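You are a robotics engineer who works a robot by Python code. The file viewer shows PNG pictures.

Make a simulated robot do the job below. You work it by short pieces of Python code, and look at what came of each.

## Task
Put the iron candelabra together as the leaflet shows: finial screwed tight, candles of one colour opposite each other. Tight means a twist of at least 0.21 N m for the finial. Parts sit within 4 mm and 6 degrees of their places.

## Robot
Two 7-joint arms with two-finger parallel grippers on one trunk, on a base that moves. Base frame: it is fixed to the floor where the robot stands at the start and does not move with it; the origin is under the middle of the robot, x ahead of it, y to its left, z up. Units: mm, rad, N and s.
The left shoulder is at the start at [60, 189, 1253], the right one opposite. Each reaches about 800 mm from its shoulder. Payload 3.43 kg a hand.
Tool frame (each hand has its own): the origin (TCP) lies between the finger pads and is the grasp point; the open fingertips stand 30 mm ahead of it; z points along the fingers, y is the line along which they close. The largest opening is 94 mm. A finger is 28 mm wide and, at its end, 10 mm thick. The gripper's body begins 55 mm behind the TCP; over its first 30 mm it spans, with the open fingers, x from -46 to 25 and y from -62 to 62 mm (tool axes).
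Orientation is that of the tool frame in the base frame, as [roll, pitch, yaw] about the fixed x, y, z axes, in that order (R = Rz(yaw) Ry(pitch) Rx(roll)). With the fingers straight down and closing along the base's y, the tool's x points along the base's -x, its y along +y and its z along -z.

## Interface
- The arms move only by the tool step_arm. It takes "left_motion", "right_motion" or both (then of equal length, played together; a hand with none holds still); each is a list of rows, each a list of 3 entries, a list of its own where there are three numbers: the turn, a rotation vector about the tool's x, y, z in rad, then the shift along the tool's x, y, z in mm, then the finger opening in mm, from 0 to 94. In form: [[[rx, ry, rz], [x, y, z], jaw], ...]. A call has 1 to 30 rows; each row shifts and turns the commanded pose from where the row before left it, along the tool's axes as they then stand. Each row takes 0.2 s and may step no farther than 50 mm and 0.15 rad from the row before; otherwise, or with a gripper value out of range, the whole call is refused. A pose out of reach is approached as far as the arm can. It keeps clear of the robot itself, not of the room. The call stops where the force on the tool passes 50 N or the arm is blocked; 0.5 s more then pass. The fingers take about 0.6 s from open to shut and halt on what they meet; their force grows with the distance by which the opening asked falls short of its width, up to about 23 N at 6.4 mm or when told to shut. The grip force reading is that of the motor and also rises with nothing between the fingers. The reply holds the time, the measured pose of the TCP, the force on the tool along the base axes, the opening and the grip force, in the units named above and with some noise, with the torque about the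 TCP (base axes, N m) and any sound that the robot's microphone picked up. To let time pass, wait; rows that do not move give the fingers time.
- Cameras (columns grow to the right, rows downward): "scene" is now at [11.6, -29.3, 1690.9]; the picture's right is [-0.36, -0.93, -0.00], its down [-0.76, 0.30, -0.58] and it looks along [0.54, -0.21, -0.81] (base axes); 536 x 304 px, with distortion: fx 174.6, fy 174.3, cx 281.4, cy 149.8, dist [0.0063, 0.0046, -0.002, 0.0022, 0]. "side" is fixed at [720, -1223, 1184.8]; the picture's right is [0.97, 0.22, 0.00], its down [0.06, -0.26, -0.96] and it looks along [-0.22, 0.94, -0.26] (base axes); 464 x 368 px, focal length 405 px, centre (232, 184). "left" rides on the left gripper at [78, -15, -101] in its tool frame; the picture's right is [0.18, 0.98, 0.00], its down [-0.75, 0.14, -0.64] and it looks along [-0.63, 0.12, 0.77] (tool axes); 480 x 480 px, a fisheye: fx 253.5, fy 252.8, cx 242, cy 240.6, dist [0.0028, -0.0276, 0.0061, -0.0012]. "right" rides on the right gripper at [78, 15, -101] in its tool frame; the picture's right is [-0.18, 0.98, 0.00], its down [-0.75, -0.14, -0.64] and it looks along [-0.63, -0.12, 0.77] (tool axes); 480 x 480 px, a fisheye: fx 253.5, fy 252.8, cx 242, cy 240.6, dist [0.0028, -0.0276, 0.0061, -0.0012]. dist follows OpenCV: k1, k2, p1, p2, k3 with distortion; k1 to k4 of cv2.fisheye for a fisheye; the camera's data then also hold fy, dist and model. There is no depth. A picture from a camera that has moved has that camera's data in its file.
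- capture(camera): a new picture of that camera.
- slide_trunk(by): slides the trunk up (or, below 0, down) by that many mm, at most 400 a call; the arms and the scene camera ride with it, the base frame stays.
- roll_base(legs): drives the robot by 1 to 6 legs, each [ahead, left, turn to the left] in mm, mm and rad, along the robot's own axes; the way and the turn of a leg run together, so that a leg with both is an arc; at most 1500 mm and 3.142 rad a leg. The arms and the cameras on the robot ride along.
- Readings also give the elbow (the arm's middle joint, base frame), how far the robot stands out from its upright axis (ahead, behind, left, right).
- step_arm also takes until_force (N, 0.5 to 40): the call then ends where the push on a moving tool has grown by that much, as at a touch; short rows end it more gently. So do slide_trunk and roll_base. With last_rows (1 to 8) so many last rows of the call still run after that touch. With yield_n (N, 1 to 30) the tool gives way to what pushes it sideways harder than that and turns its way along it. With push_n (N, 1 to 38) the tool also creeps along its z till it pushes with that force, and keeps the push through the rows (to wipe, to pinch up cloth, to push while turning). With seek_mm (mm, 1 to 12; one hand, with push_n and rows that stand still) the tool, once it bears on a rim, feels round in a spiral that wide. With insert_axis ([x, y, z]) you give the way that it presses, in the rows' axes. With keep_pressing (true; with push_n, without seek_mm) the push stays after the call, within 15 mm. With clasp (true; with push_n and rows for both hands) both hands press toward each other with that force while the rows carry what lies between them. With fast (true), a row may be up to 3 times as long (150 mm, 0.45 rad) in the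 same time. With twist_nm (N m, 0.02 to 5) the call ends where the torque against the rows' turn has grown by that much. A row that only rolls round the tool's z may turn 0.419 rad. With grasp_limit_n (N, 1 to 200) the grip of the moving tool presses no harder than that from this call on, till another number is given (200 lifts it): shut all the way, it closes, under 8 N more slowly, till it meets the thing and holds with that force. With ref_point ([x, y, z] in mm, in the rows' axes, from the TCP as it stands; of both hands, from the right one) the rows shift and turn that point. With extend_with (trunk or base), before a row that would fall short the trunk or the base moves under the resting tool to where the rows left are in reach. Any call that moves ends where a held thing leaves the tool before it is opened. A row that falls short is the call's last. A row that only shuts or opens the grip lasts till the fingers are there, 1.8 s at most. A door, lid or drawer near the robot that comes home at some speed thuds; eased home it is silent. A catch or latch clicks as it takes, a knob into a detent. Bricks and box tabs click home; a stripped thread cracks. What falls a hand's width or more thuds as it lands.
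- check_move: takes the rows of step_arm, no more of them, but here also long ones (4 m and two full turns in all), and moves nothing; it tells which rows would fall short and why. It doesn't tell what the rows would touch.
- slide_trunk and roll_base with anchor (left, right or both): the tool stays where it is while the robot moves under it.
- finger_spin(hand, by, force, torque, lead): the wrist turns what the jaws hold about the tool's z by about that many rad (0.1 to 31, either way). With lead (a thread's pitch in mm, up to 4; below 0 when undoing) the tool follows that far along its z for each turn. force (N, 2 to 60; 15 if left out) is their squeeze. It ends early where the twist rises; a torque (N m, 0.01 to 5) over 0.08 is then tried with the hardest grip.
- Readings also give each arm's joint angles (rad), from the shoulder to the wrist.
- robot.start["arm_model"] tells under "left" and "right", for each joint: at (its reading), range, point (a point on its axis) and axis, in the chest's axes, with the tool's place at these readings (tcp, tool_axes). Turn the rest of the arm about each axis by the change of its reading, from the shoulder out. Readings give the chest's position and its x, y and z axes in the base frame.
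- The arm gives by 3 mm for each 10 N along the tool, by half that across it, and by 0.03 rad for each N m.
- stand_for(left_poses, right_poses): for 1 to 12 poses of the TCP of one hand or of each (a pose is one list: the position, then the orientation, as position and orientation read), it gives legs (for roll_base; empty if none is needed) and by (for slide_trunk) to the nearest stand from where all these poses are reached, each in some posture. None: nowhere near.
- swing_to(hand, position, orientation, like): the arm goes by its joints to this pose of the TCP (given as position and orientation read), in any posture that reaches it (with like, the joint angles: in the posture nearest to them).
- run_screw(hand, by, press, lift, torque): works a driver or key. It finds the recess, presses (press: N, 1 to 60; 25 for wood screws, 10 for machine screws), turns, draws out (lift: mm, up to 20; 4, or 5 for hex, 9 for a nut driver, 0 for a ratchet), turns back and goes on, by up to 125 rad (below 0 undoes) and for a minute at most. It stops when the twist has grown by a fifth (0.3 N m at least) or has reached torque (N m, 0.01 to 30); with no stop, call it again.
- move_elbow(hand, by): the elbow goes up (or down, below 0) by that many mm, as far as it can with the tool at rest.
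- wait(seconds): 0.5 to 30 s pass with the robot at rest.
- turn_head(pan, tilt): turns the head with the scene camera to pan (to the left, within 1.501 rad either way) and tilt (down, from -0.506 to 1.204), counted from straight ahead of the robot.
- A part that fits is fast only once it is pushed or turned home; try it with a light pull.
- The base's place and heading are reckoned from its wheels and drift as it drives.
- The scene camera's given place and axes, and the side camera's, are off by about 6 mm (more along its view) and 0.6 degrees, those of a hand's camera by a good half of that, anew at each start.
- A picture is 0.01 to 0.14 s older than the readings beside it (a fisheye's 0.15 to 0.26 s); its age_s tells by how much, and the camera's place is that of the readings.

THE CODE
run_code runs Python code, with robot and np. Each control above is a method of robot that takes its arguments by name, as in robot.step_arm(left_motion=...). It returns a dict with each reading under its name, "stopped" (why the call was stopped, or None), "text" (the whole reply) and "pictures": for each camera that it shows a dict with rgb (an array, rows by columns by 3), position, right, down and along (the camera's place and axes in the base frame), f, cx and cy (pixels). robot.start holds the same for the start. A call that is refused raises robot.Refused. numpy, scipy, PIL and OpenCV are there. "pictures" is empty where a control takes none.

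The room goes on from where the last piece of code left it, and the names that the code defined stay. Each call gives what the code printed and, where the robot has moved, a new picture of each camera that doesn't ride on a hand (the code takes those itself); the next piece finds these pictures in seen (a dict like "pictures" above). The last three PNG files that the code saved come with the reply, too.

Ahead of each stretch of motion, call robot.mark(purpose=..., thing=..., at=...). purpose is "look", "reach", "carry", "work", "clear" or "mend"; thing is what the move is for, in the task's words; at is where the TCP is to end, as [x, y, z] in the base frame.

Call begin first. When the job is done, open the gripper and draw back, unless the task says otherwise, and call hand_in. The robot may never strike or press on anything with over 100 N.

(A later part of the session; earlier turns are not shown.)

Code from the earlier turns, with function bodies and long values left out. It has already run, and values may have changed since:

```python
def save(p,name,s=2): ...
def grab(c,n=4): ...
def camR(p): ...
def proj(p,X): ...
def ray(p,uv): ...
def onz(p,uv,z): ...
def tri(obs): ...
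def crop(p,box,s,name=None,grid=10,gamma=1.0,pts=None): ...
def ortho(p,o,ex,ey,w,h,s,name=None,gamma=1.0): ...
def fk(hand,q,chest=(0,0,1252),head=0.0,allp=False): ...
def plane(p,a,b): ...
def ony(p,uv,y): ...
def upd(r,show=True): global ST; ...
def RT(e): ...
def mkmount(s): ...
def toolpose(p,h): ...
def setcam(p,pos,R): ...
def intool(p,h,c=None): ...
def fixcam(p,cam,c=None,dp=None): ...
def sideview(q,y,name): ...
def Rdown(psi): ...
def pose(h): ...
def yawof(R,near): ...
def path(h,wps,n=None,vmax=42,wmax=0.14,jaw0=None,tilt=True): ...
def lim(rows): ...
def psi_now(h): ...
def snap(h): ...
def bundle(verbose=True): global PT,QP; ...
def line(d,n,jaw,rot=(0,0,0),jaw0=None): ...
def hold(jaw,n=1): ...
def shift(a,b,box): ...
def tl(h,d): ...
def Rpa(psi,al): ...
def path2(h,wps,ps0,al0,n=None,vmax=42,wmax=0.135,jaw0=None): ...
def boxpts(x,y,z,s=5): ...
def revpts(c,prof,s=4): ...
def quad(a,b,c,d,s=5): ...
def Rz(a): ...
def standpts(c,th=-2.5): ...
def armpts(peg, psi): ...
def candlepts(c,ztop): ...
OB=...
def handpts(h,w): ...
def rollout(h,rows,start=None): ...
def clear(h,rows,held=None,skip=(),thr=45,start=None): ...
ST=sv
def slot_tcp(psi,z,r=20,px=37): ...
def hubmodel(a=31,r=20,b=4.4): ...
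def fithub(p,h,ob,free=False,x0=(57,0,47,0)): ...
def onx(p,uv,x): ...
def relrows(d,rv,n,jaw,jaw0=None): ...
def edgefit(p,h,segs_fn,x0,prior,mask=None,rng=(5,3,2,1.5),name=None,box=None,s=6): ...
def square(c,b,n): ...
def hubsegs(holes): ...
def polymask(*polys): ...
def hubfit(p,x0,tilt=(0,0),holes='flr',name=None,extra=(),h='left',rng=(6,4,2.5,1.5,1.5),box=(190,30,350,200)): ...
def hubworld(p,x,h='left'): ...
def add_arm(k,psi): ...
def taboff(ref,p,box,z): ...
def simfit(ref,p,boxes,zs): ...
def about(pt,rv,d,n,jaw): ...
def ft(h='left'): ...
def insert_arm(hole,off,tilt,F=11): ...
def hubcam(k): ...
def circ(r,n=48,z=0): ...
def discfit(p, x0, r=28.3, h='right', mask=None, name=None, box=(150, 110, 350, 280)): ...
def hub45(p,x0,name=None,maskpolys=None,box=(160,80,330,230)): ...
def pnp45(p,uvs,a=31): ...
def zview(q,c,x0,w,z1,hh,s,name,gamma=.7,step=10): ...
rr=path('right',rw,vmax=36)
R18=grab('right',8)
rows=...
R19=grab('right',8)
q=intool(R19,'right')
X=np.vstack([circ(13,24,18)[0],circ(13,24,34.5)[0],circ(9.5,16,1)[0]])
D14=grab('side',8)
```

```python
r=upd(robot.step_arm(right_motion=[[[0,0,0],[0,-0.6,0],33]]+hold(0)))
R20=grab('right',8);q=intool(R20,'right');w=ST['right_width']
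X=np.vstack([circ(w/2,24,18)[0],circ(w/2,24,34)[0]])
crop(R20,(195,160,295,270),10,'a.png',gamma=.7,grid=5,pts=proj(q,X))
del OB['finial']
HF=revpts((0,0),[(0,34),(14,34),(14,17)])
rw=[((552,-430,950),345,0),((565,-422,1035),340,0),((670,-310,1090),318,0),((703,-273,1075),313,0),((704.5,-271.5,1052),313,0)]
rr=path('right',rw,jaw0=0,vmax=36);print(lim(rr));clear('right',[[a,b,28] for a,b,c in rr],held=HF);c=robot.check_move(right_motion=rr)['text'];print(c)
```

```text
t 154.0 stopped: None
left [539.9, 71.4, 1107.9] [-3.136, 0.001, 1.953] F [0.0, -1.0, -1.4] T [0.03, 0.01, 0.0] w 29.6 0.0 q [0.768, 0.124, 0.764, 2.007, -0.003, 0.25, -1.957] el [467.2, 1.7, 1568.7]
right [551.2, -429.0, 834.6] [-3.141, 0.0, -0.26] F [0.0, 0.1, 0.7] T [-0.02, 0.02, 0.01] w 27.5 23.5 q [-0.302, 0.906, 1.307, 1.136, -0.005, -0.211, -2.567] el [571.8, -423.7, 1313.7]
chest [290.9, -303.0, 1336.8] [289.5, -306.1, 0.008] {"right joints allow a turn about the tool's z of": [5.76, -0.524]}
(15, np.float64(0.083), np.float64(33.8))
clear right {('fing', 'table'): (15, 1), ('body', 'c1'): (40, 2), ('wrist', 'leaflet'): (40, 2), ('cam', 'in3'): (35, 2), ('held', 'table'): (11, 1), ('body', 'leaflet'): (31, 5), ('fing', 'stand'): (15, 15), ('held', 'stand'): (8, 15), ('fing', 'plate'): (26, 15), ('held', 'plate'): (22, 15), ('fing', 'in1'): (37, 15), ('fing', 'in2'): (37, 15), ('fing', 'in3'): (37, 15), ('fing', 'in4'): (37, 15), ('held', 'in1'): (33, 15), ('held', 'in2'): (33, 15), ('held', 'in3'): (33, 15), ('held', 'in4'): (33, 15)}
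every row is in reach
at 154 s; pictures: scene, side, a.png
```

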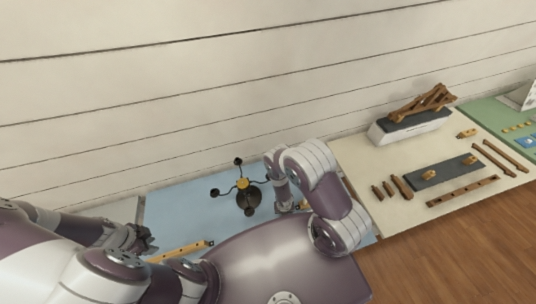

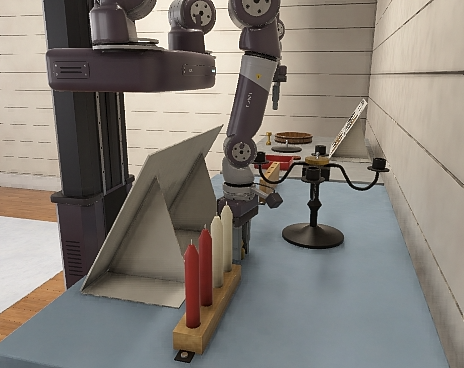

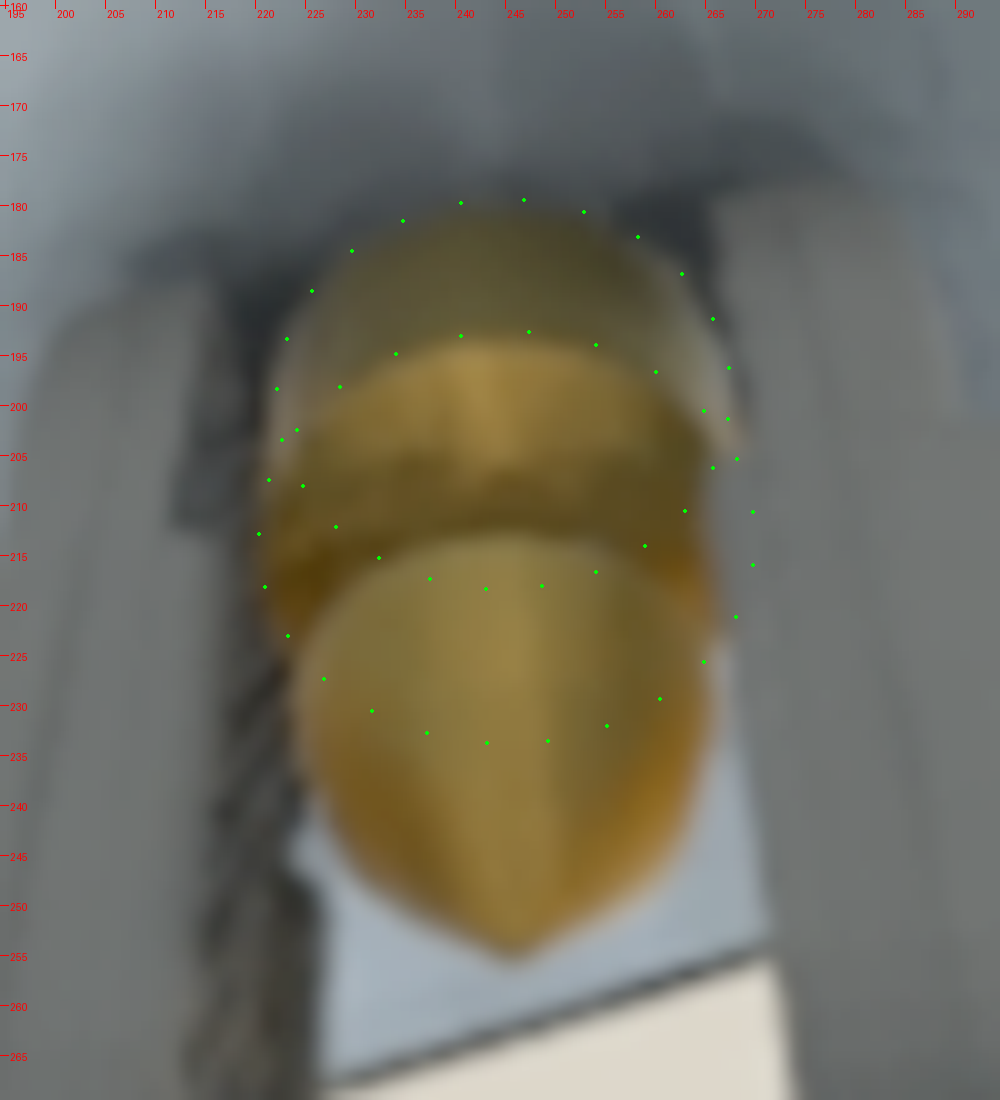

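```python
robot.mark(purpose='carry',thing='finial',at=[704.5,-271.5,1043])
r=upd(robot.step_arm(right_motion=rr))
R21=grab('right',10);q=intool(R21,'right')
fm=polymask([(150,182),(216,182),(224,174),(264,172),(300,172),(340,300),(150,300)])
x,n,e=discfit(R21,(0,0,54),28,mask=fm);print(x,n,e)
X=np.vstack([circ(14,24,18)[0],circ(14,24,34.5)[0],circ(28,48)[0]+x])
crop(R21,(175,125,315,270),8,'a.png',gamma=.7,grid=5,pts=proj(q,X))
D15=grab('side',10);crop(D15,(295,125,340,175),18,'b.png',gamma=.7,grid=5)
```

```text
t 157.5 stopped: None
left [539.7, 71.5, 1107.9] [-3.136, 0.001, 1.953] F [-0.1, 0.9, 0.1] T [-0.02, 0.01, -0.02] w 29.6 0.1 q [0.768, 0.106, 0.806, 1.981, -0.003, 0.251, -1.958] el [467.3, -0.2, 1570.2]
right [705.4, -270.4, 1052.7] [3.139, -0.004, -0.822] F [-0.2, -0.2, -1.2] T [0.0, 0.0, -0.03] w 27.5 22.7 q [-0.555, 0.595, 0.731, 1.297, -0.007, 0.517, -1.752] el [565.1, -358.7, 1477.9]
chest [291.9, -301.4, 1339.8] [289.5, -306.1, 0.008] {"right joints allow a turn about the tool's z of": [4.712, -1.222]}
[ 1.80142354  1.14250758 54.3972893 ] 26 0.2398871271728346
at 157 s; pictures: scene, side, a.png, b.png
```

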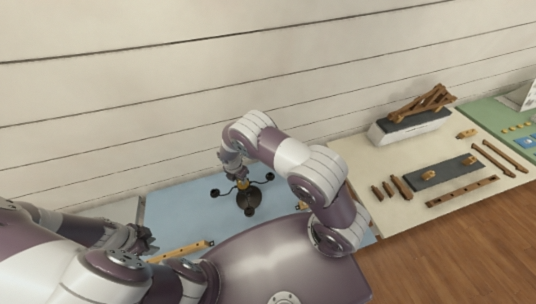

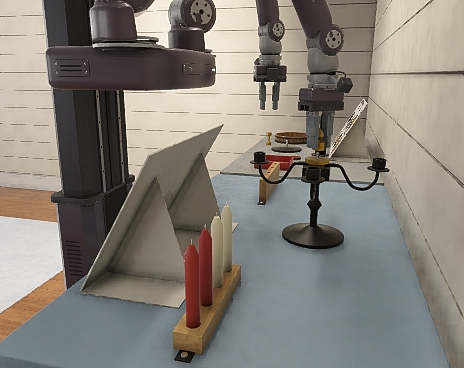

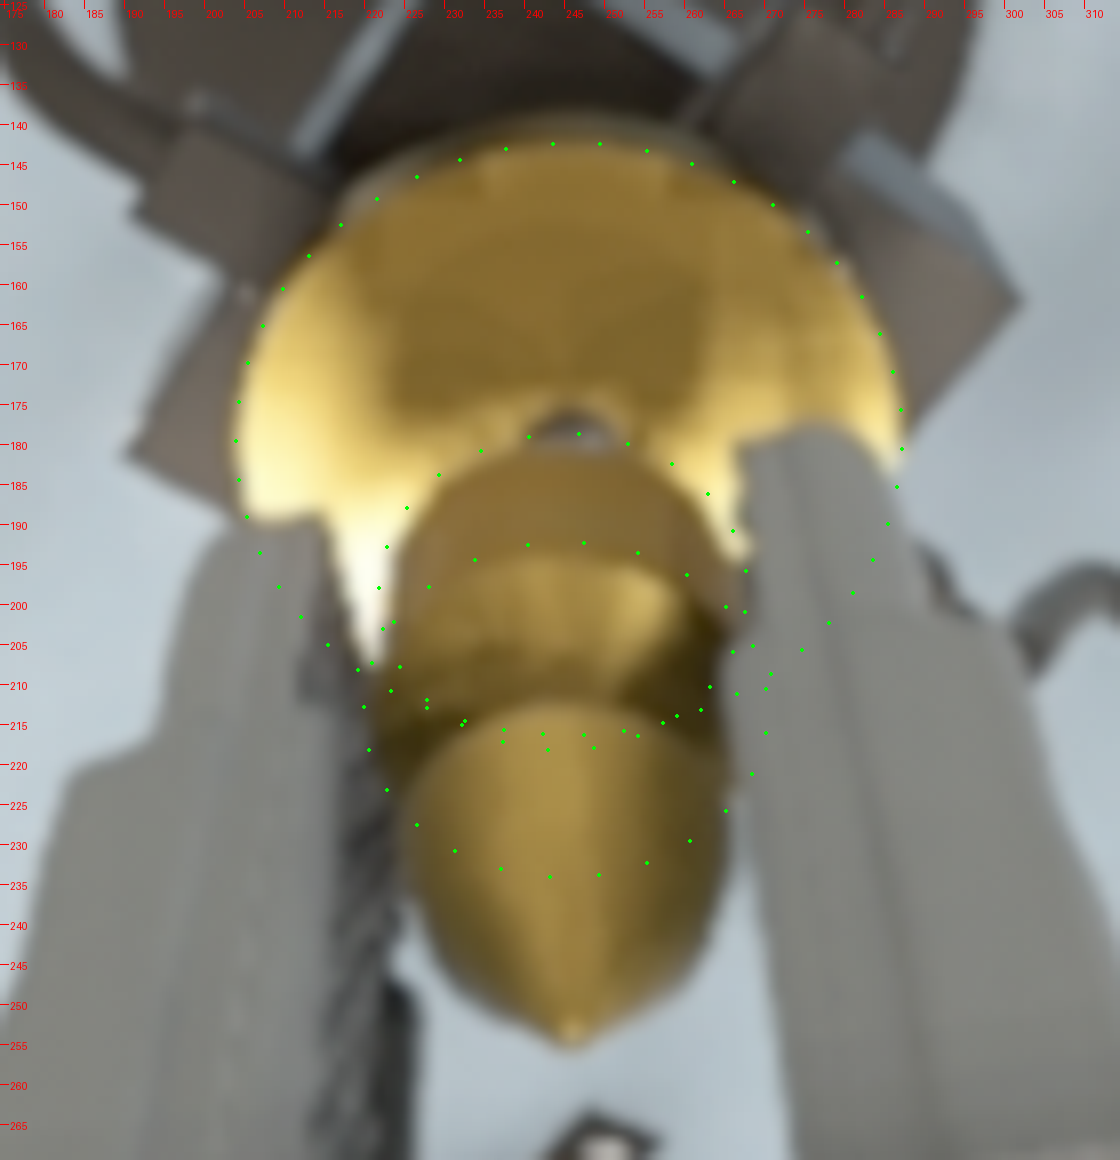

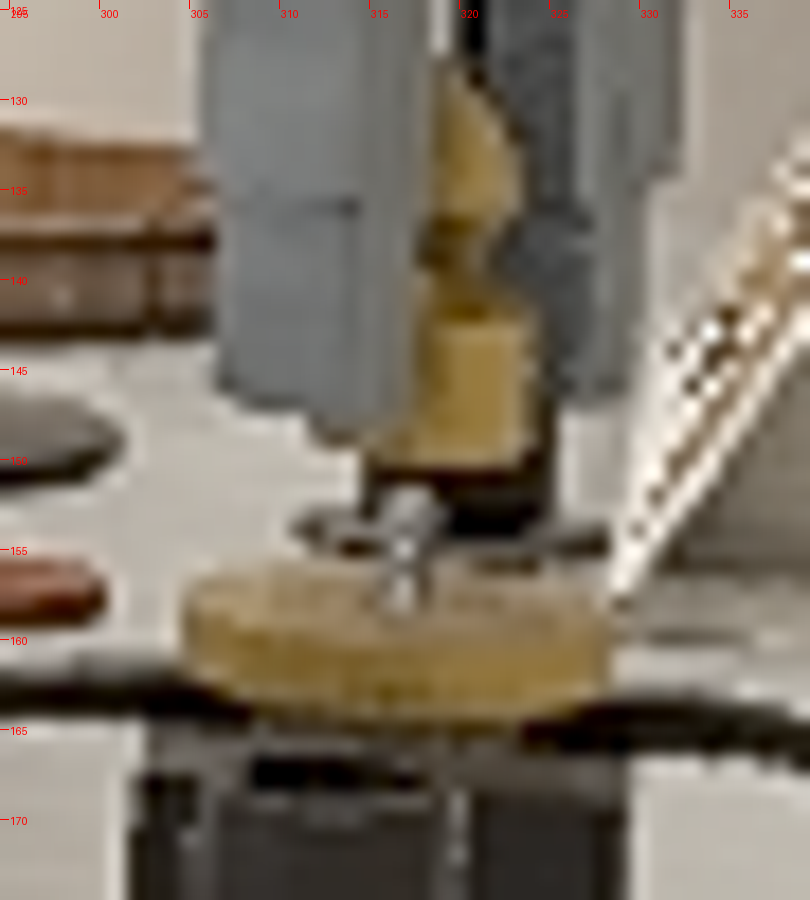

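```python
print('stud base near',onz(q,(245.6,175.4),54.4))
def pnp2(p,uvs,z):
    q=intool(p,'right');return [onz(q,uv,z).round(2) for uv in uvs]
for z in(70,71,72,73): a,b=pnp2(R21,[(302.2,162),(189.6,181.4)],z);print(z,((a+b)/2).round(2),np.linalg.norm(a-b).round(2))
robot.mark(purpose='work',thing='finial',at=[705.5,-272.5,1044])
rows=[[[0,0,0],[2.0,0.9,1.5],0],[[0,0,0],[0,0,2],0]]+[[[0,0,0],[0,0,1.2],0]]*14
r=upd(robot.step_arm(right_motion=rows,until_force=4));ft('right')
R22=grab('right',10);x,n,e=discfit(R22,(0,0,46),28,mask=fm);print(x,n,e)
crop(R22,(175,125,315,270),8,'a.png',gamma=.7,grid=5,pts=proj(q,circ(28,48)[0]+x))
D16=grab('side',10);crop(D16,(295,125,340,175),18,'b.png',gamma=.7,grid=5)
```

```text
stud base near [ 6.68652849  1.94420459 54.4       ]
70 [ 3.35  1.09 70.  ] 83.74
71 [ 2.92  1.03 71.  ] 84.24
72 [ 2.48  0.96 72.  ] 84.74
73 [ 2.04  0.89 73.  ] 85.23
t 159.1 stopped: stopped in row 6 (right hand): the force on the tool changed by as much as was asked; the commanded pose now lies on the row's line, as far along as the tool got
left [539.9, 71.6, 1107.9] [-3.136, 0.001, 1.953] F [0.3, -0.4, -0.1] T [0.0, 0.0, 0.02] w 29.6 0.0 q [0.768, 0.106, 0.806, 1.981, -0.003, 0.251, -1.958] el [467.3, -0.2, 1570.2]
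right [706.8, -271.1, 1047.1] [3.139, -0.004, -0.822] F [-0.2, -0.5, -0.6] T [0.0, 0.0, 0.0] w 27.5 23.4 q [-0.55, 0.611, 0.735, 1.29, -0.007, 0.506, -1.758] el [568.7, -361.3, 1472.7]
chest [291.9, -301.3, 1339.8] [289.6, -306.1, 0.008] {"right joints allow a turn about the tool's z of": [4.712, -1.222], 'stopped in row 6 (right hand)': "the force on the tool changed by as much as was asked; the commanded pose now lies on the row's line, as far along as the tool got"}
tool F [0.2 0.5 0.6] T [0. 0. 0.]
[-0.84563258  1.61948288 48.76408114] 24 0.20757230503201726
at 159 s; pictures: scene, side, a.png, b.png
```

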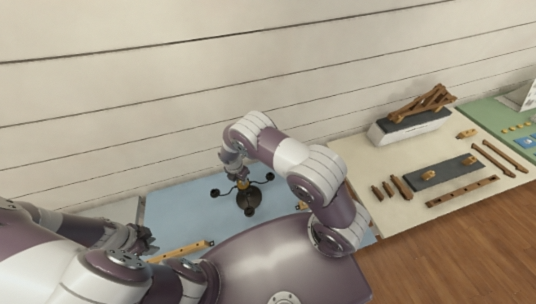

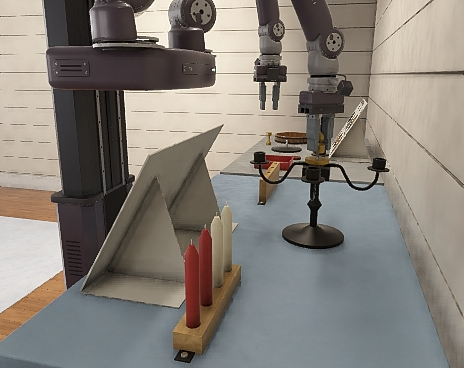

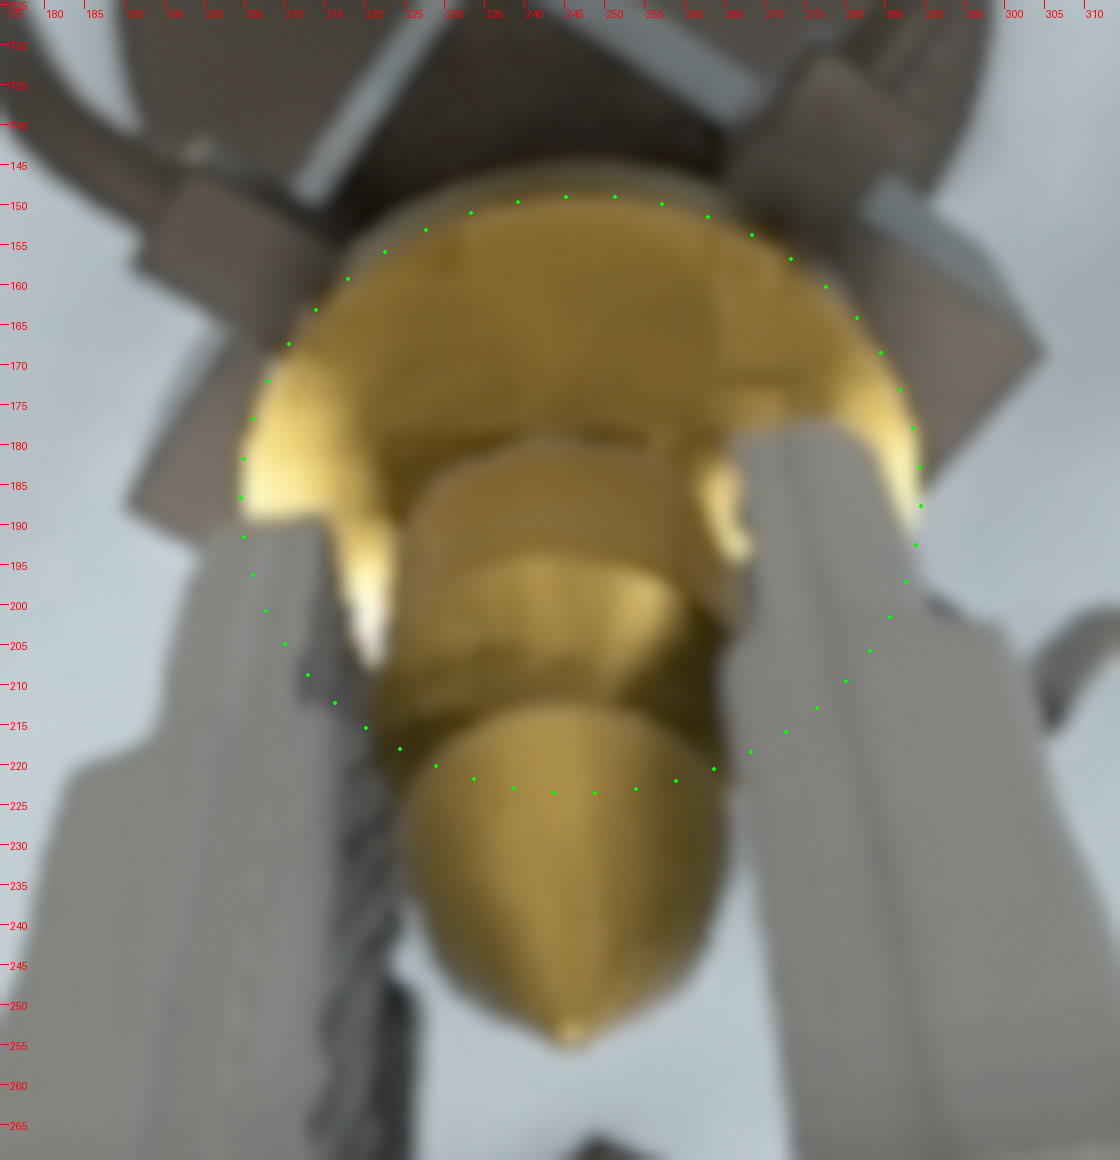

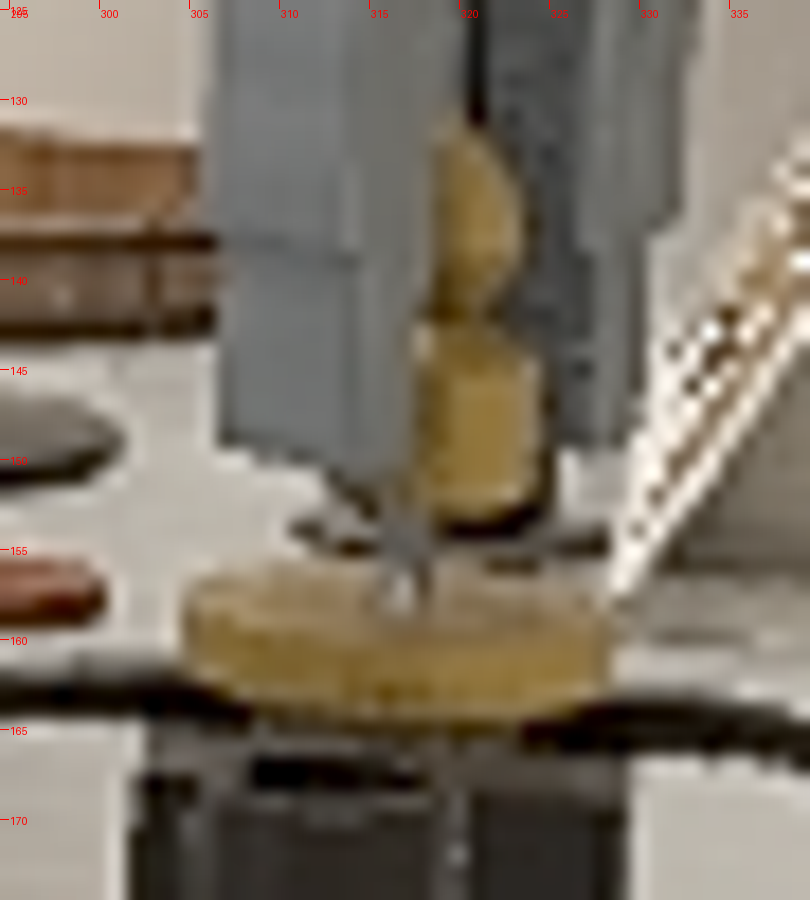

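```python
rows=[[[0,0,0],[-0.4,1.4,-0.3],0],[[0,0,0],[0,0,0],0]]+[[[0,0,0],[0,0,1.0],0]]*14
r=upd(robot.step_arm(right_motion=rows,until_force=5));ft('right')
R23=grab('right',10);x,n,e=discfit(R23,(0,0,46),28,mask=fm);print(x,n,e)
crop(R23,(175,125,315,270),8,'a.png',gamma=.7,grid=5,pts=proj(q,circ(28,48)[0]+x))
D17=grab('side',10);crop(D17,(295,125,340,175),18,'b.png',gamma=.7,grid=5)
```

```text
t 162.5 stopped: stopped in row 14 (right hand): the force on the tool changed by as much as was asked; the commanded pose now lies on the row's line, as far along as the tool got
left [540.1, 71.4, 1107.9] [-3.136, 0.001, 1.953] F [0.3, 0.1, -0.1] T [0.02, -0.01, 0.01] w 29.6 0.1 q [0.768, 0.106, 0.806, 1.981, -0.003, 0.251, -1.958] el [467.3, -0.2, 1570.2]
right [705.4, -273.4, 1037.8] [3.141, -0.004, -0.822] F [0.6, -1.6, -0.7] T [0.02, -0.05, 0.0] w 27.5 23.2 q [-0.552, 0.63, 0.742, 1.281, -0.007, 0.485, -1.758] el [568.4, -357.2, 1465.0]
chest [292.1, -301.6, 1339.8] [289.6, -306.1, 0.008] {"right joints allow a turn about the tool's z of": [4.712, -1.222], 'stopped in row 14 (right hand)': "the force on the tool changed by as much as was asked; the commanded pose now lies on the row's line, as far along as the tool got"}
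tool F [1.6 0.6 0.7] T [0.05  0.019 0.   ]
[-0.71126726 -0.25291364 39.66078613] 20 0.11588834752933726
at 162 s; pictures: scene, side, a.png, b.png
```

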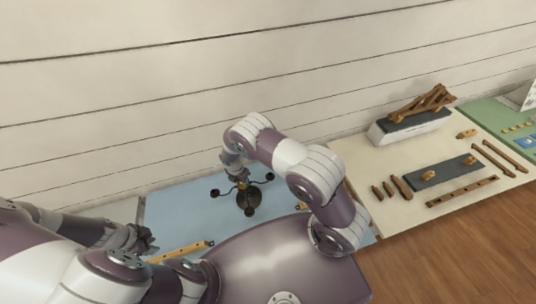

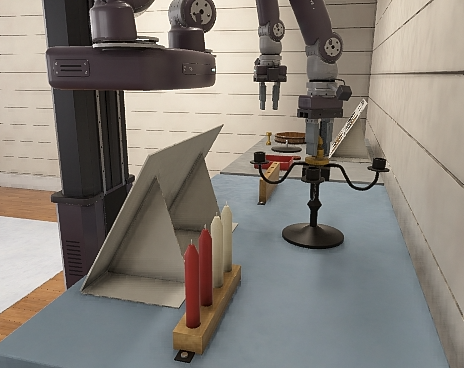

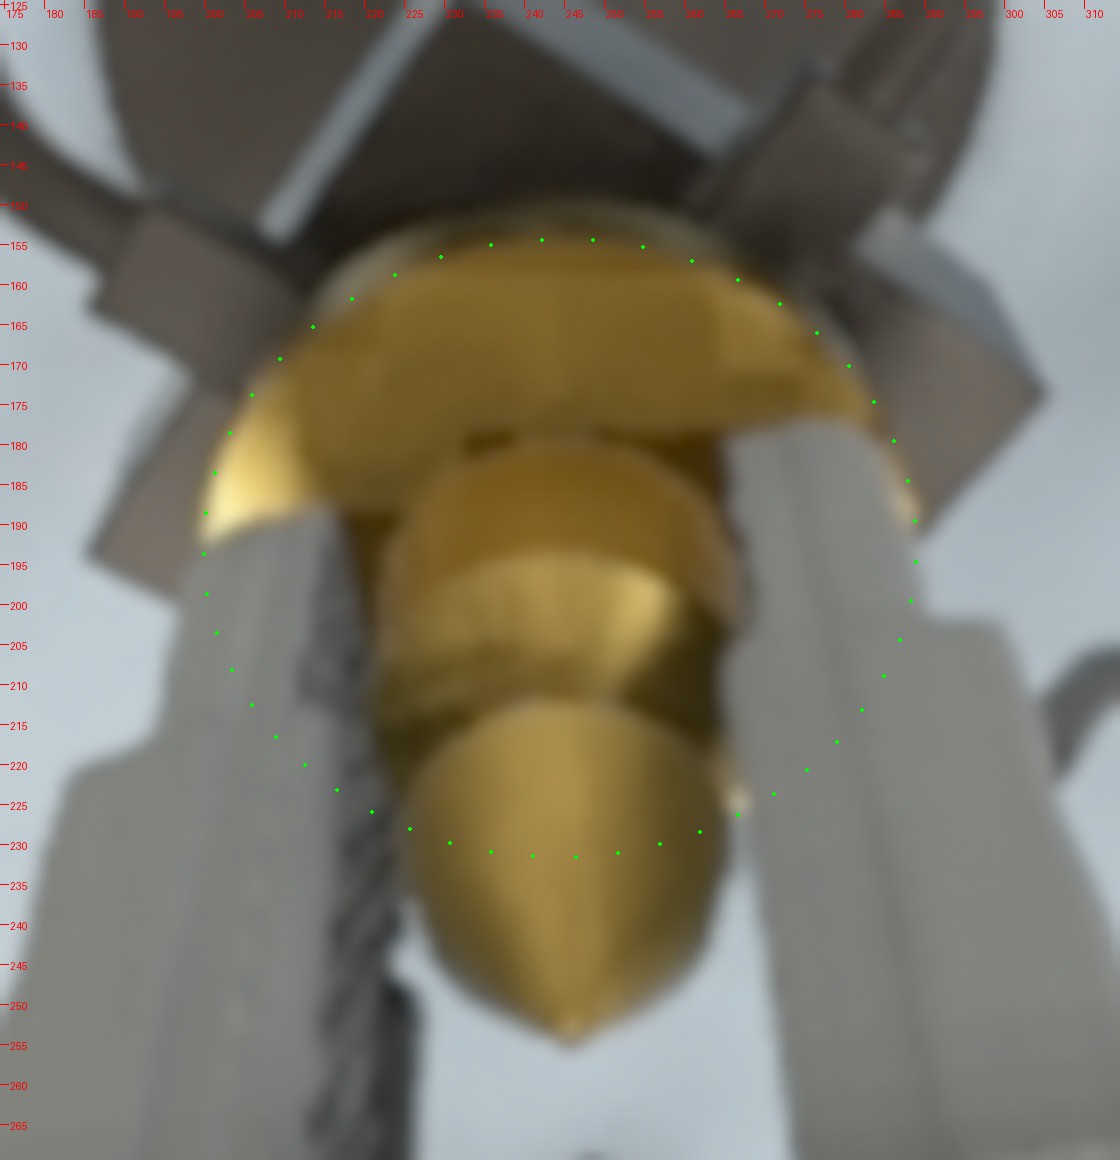

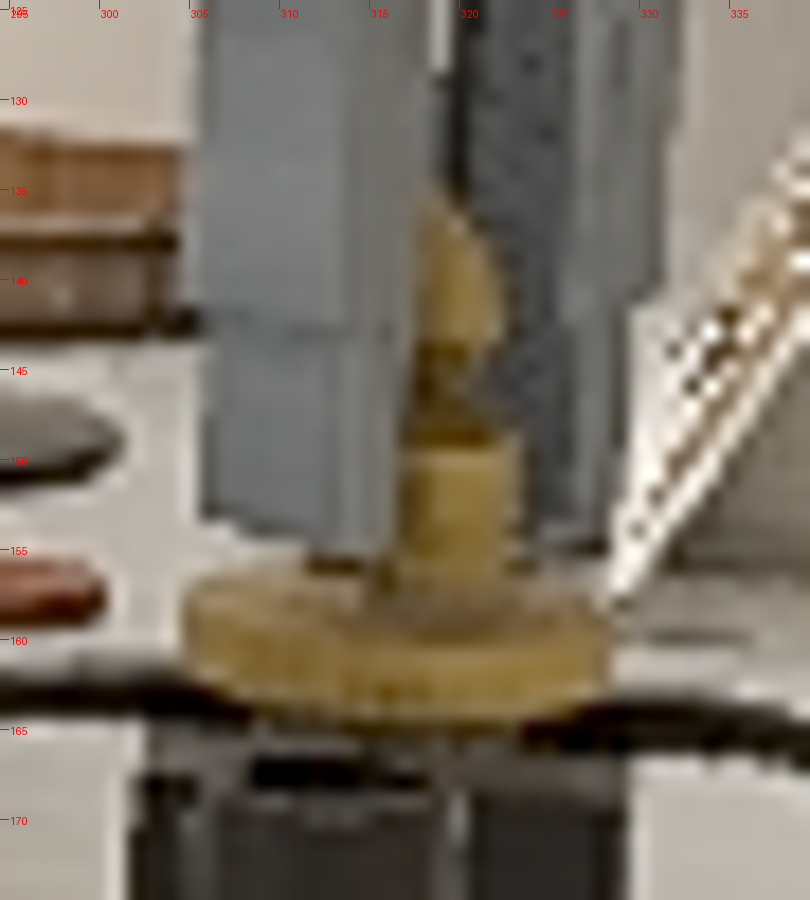

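```python
z0=ST['right_position'][2]
r=upd(robot.step_arm(right_motion=[[[0,0,0.2],[0,0,0],0]]+[[[0,0,0.35],[0,0,0],0]]*11+[[[0,0,0.2],[0,0,0],0]],push_n=4,twist_nm=0.12));ft('right');print(r['text'][-400:])
R24=grab('right',10);x,n,e=discfit(R24,(0,0,39),28,mask=fm);print(x,n,e)
crop(R24,(175,125,315,270),8,'a.png',gamma=.7,grid=5,pts=proj(q,circ(28,48)[0]+x))
D18=grab('side',10);crop(D18,(295,125,340,175),18,'b.png',gamma=.7,grid=5)
```

```text
t 165.5 stopped: None
left [539.8, 71.8, 1107.8] [-3.136, 0.001, 1.953] F [-0.2, -0.4, -0.1] T [0.04, 0.03, 0.05] w 29.6 0.0 q [0.766, 0.106, 0.806, 1.981, -0.005, 0.251, -1.955] el [467.3, -0.2, 1570.2]
right [704.9, -272.6, 1036.7] [-3.139, -0.003, 1.211] F [-1.4, 2.3, 2.4] T [0.01, 0.0, 0.01] w 27.5 23.0 q [-0.546, 0.646, 0.717, 1.3, 0.009, 0.476, 2.473] el [571.1, -353.8, 1466.9]
chest [291.4, -299.3, 1340.2] [289.6, -306.1, 0.008] {"right joints allow a turn about the tool's z of": [0.524, -5.411]}
tool F [ 1.7 -2.1 -2.4] T [ 0.004  0.009 -0.01 ]
.476, 2.473]
right_elbow: [571.1, -353.8, 1466.9]
right joints allow a turn about the tool's z of: [0.524, -5.411]
trunk travel left (down, up): [-913.0, 77.0]
robot x, y, heading: [289.6, -306.1, 0.008]
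stands out: [479.0, 245.0, 467.0, 277.0]
chest position: [291.4, -299.3, 1340.2]
chest axes: [[1.0, 0.0048, -0.0009], [-0.0048, 1.0, -0.0017], [0.0009, 0.0017, 1.0]]
head pan, tilt: [-0.37, 0.951]
[-1.12851352 -0.57305318 41.10072069] 20 0.10787501379829587
at 165 s; pictures: scene, side, a.png, b.png
```

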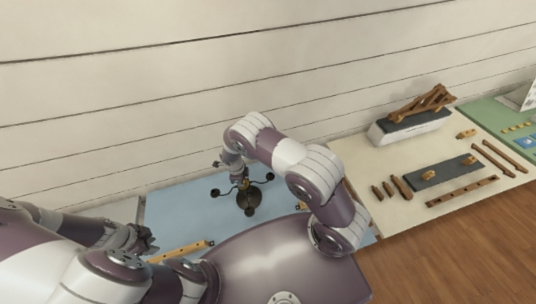

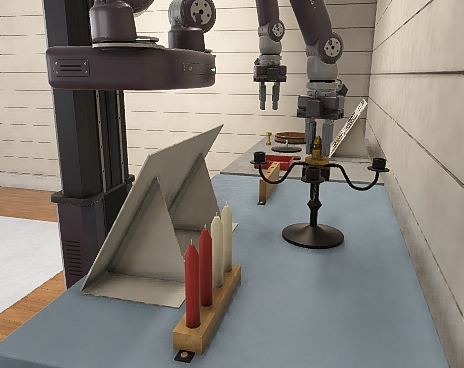

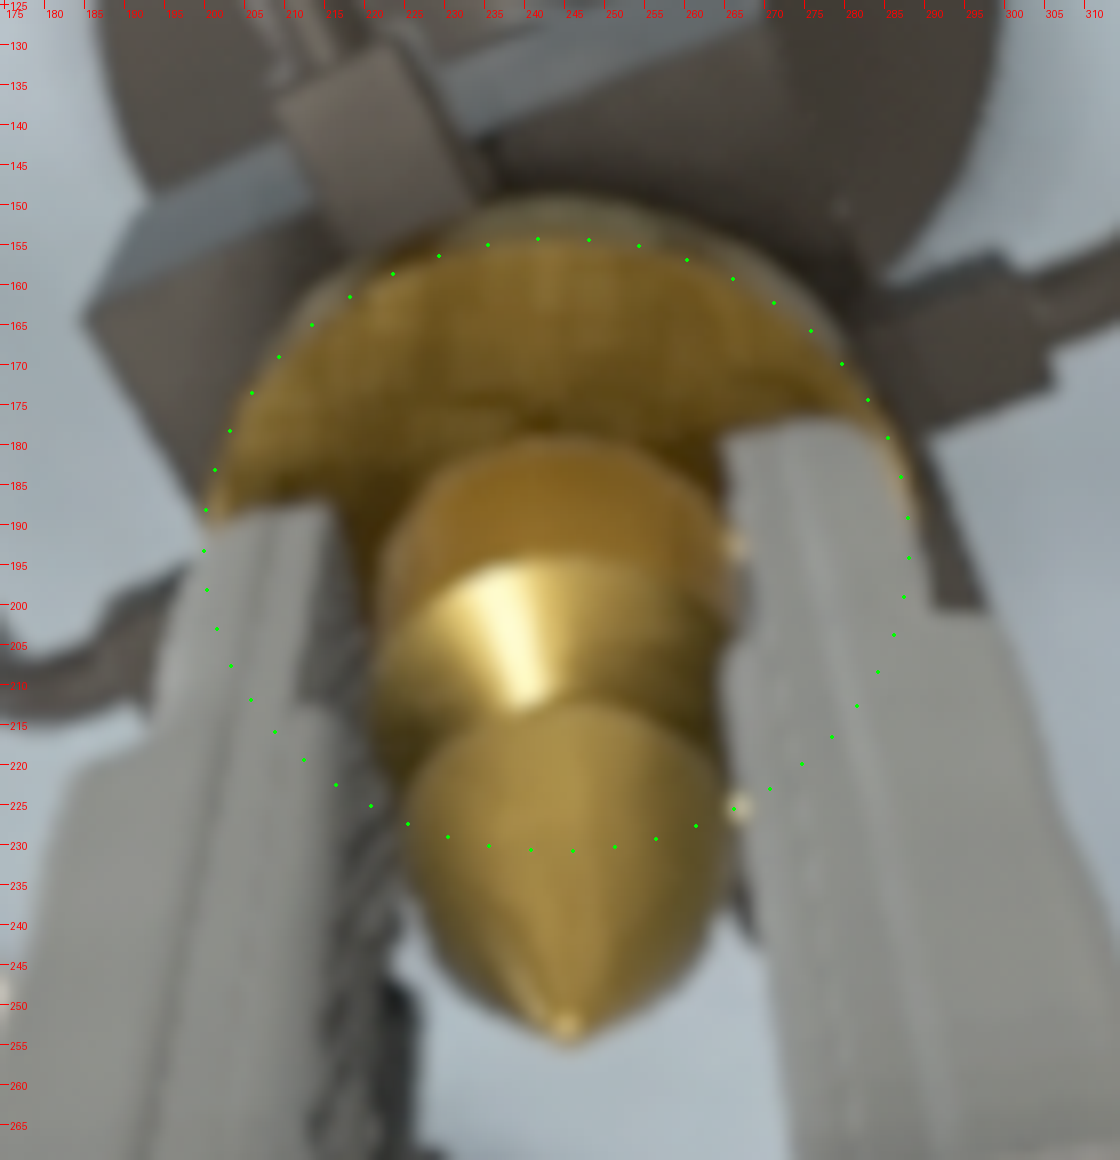

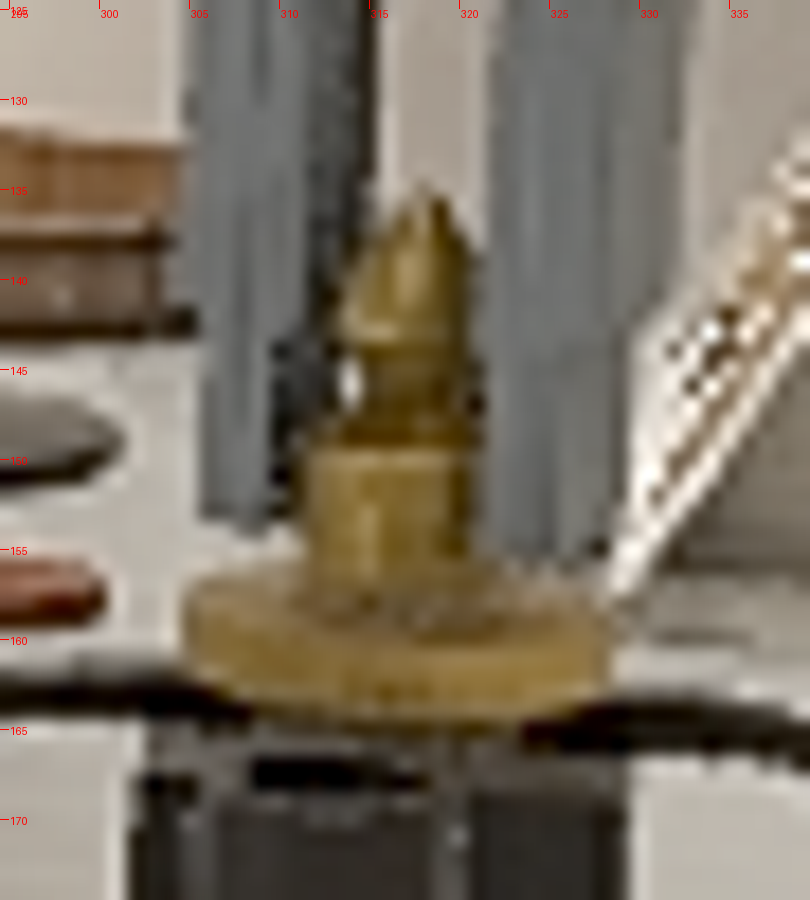

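```python
D18=grab('side',16)
r=upd(robot.finger_spin(hand='right',by=12,force=15,torque=0.28,lead=1.25));print(r['text'][:400]);print(r['text'][-500:])
R25=grab('right',10);x,n,e=discfit(R25,(0,0,38),28,mask=fm);print(x,n,e)
crop(R25,(175,125,315,270),8,'a.png',gamma=.7,grid=5,pts=proj(q,circ(28,48)[0]+x))
D19=grab('side',16);crop(D19,(295,125,340,175),18,'b.png',gamma=.7,grid=5)
```

```text
t 208.4 stopped: None
left [540.0, 71.6, 1107.9] [-3.136, 0.001, 1.953] F [-0.2, 0.8, 0.5] T [0.01, 0.03, 0.02] w 29.6 0.1 q [0.768, 0.106, 0.806, 1.981, -0.003, 0.251, -1.957] el [467.3, -0.2, 1570.2]
right [704.7, -272.8, 1034.9] [-3.133, 0.002, 1.772] F [0.3, 0.3, 0.3] T [0.0, 0.0, 0.02] w 42.7 0.0 q [-0.548, 0.693, 0.637, 1.351, 0.003, 0.469, 1.92] el [574.8, -352.7, 1466.9]
chest [292.8, -301.9, 1339.8] [289.6, -306.1, 0.008] {'left_mean force': [-0.19, 0.08, -0.13], 'right_mean force': [-0.63, -0.07, -0.27], 'fingers rolled': 12.008, 'strokes': 5}
time: 208.4
left_position: [540.0, 71.6, 1107.9]
left_orientation: [-3.136, 0.001, 1.953]
left_force: [-0.2, 0.8, 0.5]
left_mean force: [-0.19, 0.08, -0.13]
left_torque: [0.01, 0.03, 0.02]
left_width: 29.6
left_finger_force: 0.1
left_joint angles: [0.768, 0.106, 0.806, 1.981, -0.003, 0.251, -1.957]
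left_elbow: [467.3, -0.2, 1570.2]
right_position: [704.7, -272.8, 1034.9]
right_orientation: [-3.133

right_torque: [0.0, 0.0, 0.02]
right_width: 42.7
right_finger_force: 0.0
right_joint angles: [-0.548, 0.693, 0.637, 1.351, 0.003, 0.469, 1.92]
right_elbow: [574.8, -352.7, 1466.9]
trunk travel left (down, up): [-913.0, 77.0]
robot x, y, heading: [289.6, -306.1, 0.008]
stands out: [470.0, 245.0, 467.0, 277.0]
chest position: [292.8, -301.9, 1339.8]
chest axes: [[1.0, 0.0048, -0.0013], [-0.0048, 1.0, -0.0012], [0.0013, 0.0012, 1.0]]
head pan, tilt: [-0.37, 0.951]
fingers rolled: 12.008
strokes: 5
[-0.41618359 -0.15012176 38.46330307] 20 0.20650764580615105
at 208 s; pictures: scene, side, a.png, b.png
```

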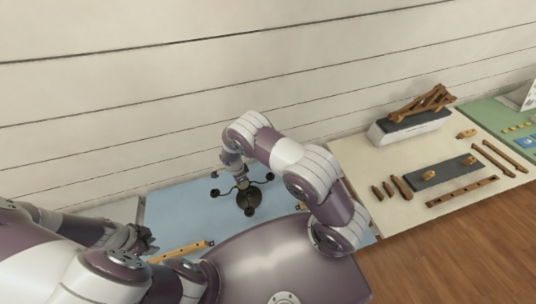

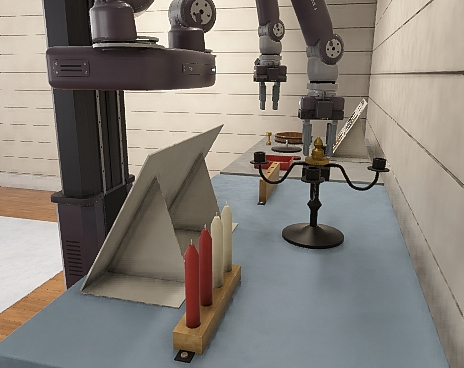

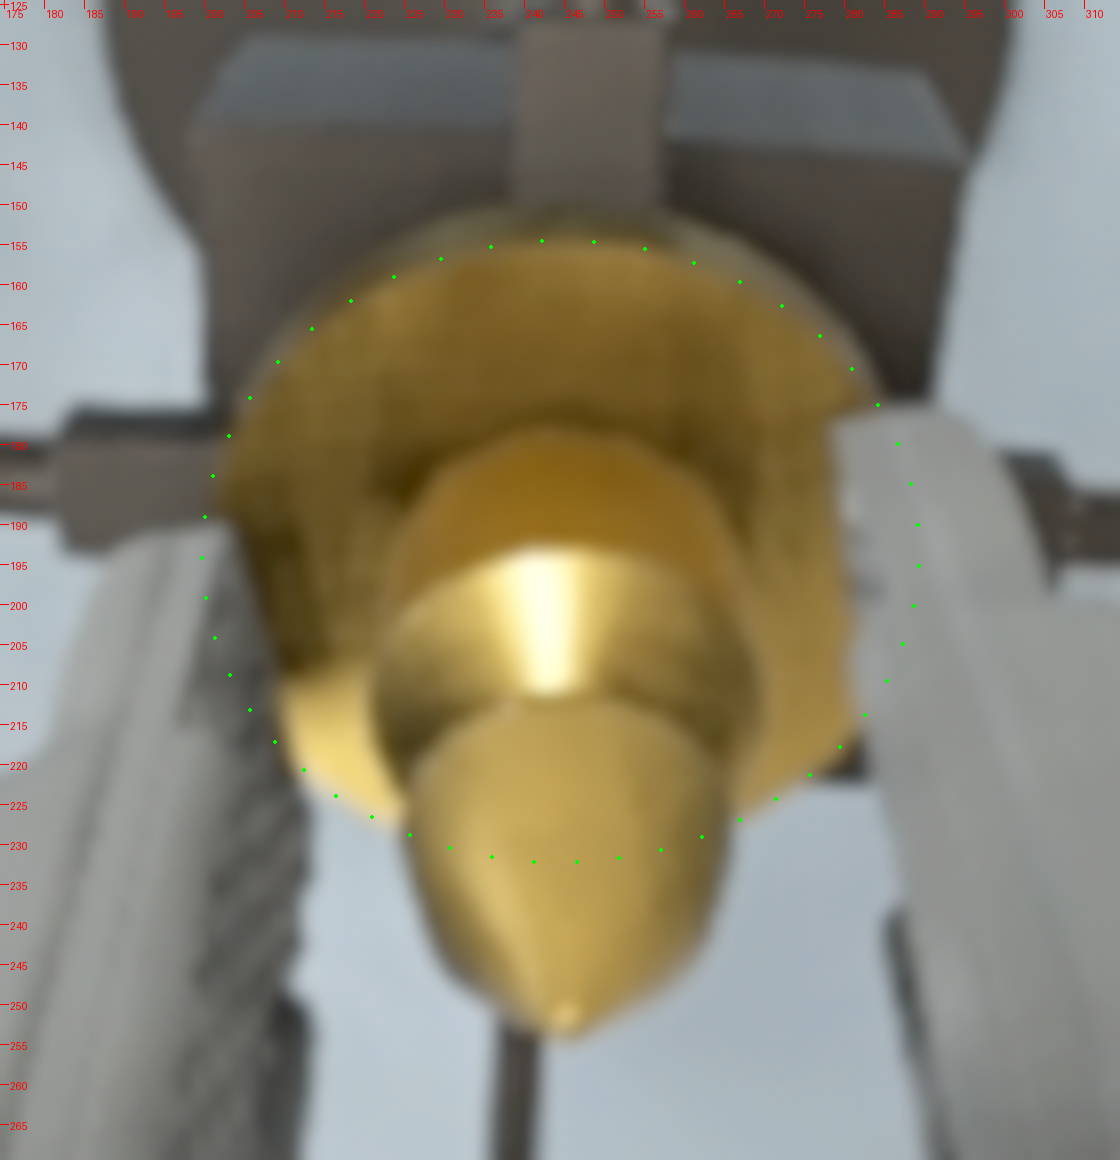

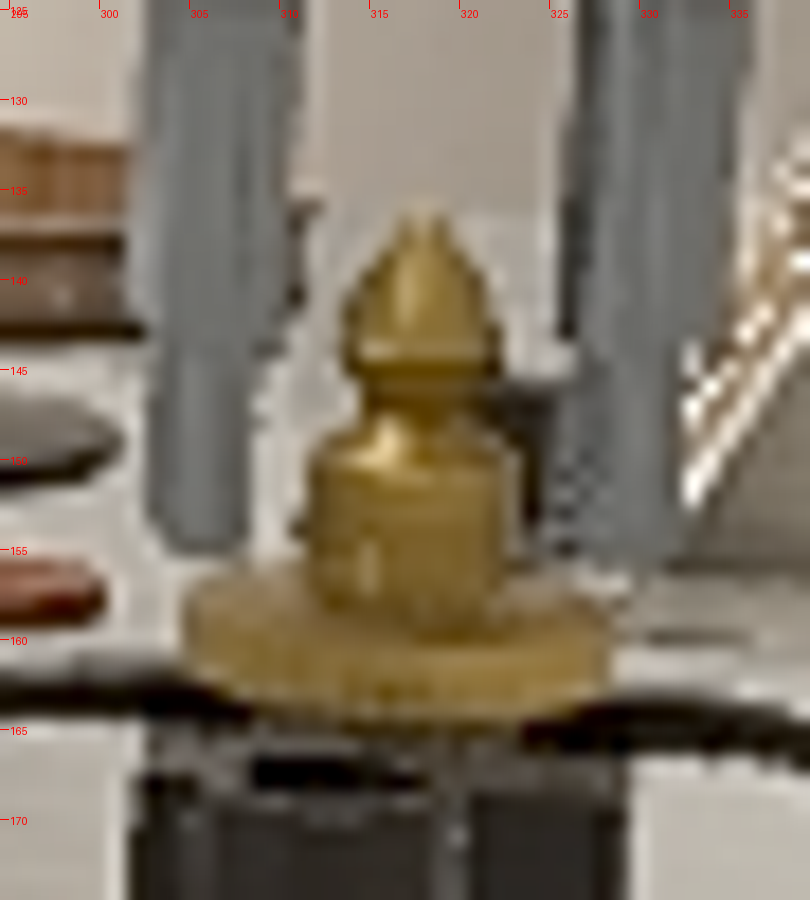

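```python
r=upd(robot.finger_spin(hand='right',by=25,force=15,torque=0.28,lead=1.25));print(r['text'][-300:])
R26=grab('right',10);x,n,e=discfit(R26,(0,0,36),28,mask=fm);print(x,n,e)
crop(R26,(175,125,315,270),8,'a.png',gamma=.7,grid=5)
D20=grab('side',16);crop(D20,(295,125,340,175),18,'b.png',gamma=.7,grid=5)
print('finial',shift(D19,D20,(312,133,324,150)),'foot',shift(D19,D20,(280,220,346,250)),'cups',shift(D19,D20,(248,148,270,170)),shift(D19,D20,(368,154,392,174)))
```

```text
t 266.2 stopped: the twist at the wrist rose to the torque asked for
left [539.9, 71.5, 1107.9] [-3.136, 0.001, 1.953] F [0.5, -0.9, 0.1] T [0.03, 0.05, -0.02] w 29.6 0.0 q [0.768, 0.106, 0.806, 1.981, -0.003, 0.251, -1.957] el [467.3, -0.2, 1570.2]
right [705.4, -272.5, 1031.1] [-3.141, -0.031, -2.616] F [0.3, 0.8, -0.1] T [-0.01, 0.01, 0.02] w 43.1 0.0 q [-0.548, 0.728, 0.6, 1.349, 0.002, 0.49, 0.026] el [580.0, -351.7, 1462.6]
chest [292.7, -301.9, 1339.8] [289.5, -306.1, 0.008] {'left_mean force': [-0.15, 0.07, 0.05], 'right_mean force': [0.43, 0.18, -0.08], 'fingers rolled': 10.647, 'strokes': 8}
, 0.008]
stands out: [474.0, 245.0, 467.0, 277.0]
chest position: [292.7, -301.9, 1339.8]
chest axes: [[1.0, 0.0048, -0.0013], [-0.0048, 1.0, -0.0012], [0.0012, 0.0012, 1.0]]
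head pan, tilt: [-0.37, 0.951]
fingers rolled: 10.647
strokes: 8
stopped: the twist at the wrist rose to the torque asked for
[-0.34965528 -0.07484609 35.19413007] 18 0.051853042065357284
Traceback (most recent call last):
  File "code92", line 6, in <module>
    print('finial',shift(D19,D20,(312,133,324,150)),'foot',shift(D19,D20,(280,220,346,250)),'cups',shift(D19,D20,(248,148,270,170)),shift(D19,D20,(368,154,392,174)))
                   ~~~~~^^^^^^^^^^^^^^^^^^^^^^^^^^^
  File "code23", line 6, in shift
    M=np.eye(2,3,dtype=np.float32);cc,M=cv2.findTransformECC(A,B,M,cv2.MOTION_TRANSLATION,(3,100,1e-6),None,1);return M[:,2].round(2)
                                        ~~~~~~~~~~~~~~~~~~~~^^^^^^^^^^^^^^^^^^^^^^^^^^^^^^^^^^^^^^^^^^^^^^^^^^
cv2.error: OpenCV(4.12.0) /io/opencv/modules/video/src/ecc.cpp:589: error: (-7:Iterations do not converge) The algorithm stopped before its convergence. The correlation is going to be minimized. Images may be uncorrelated or non-overlapped in function 'findTransformECC'
at 266 s; pictures: scene, side, a.png, b.png
```

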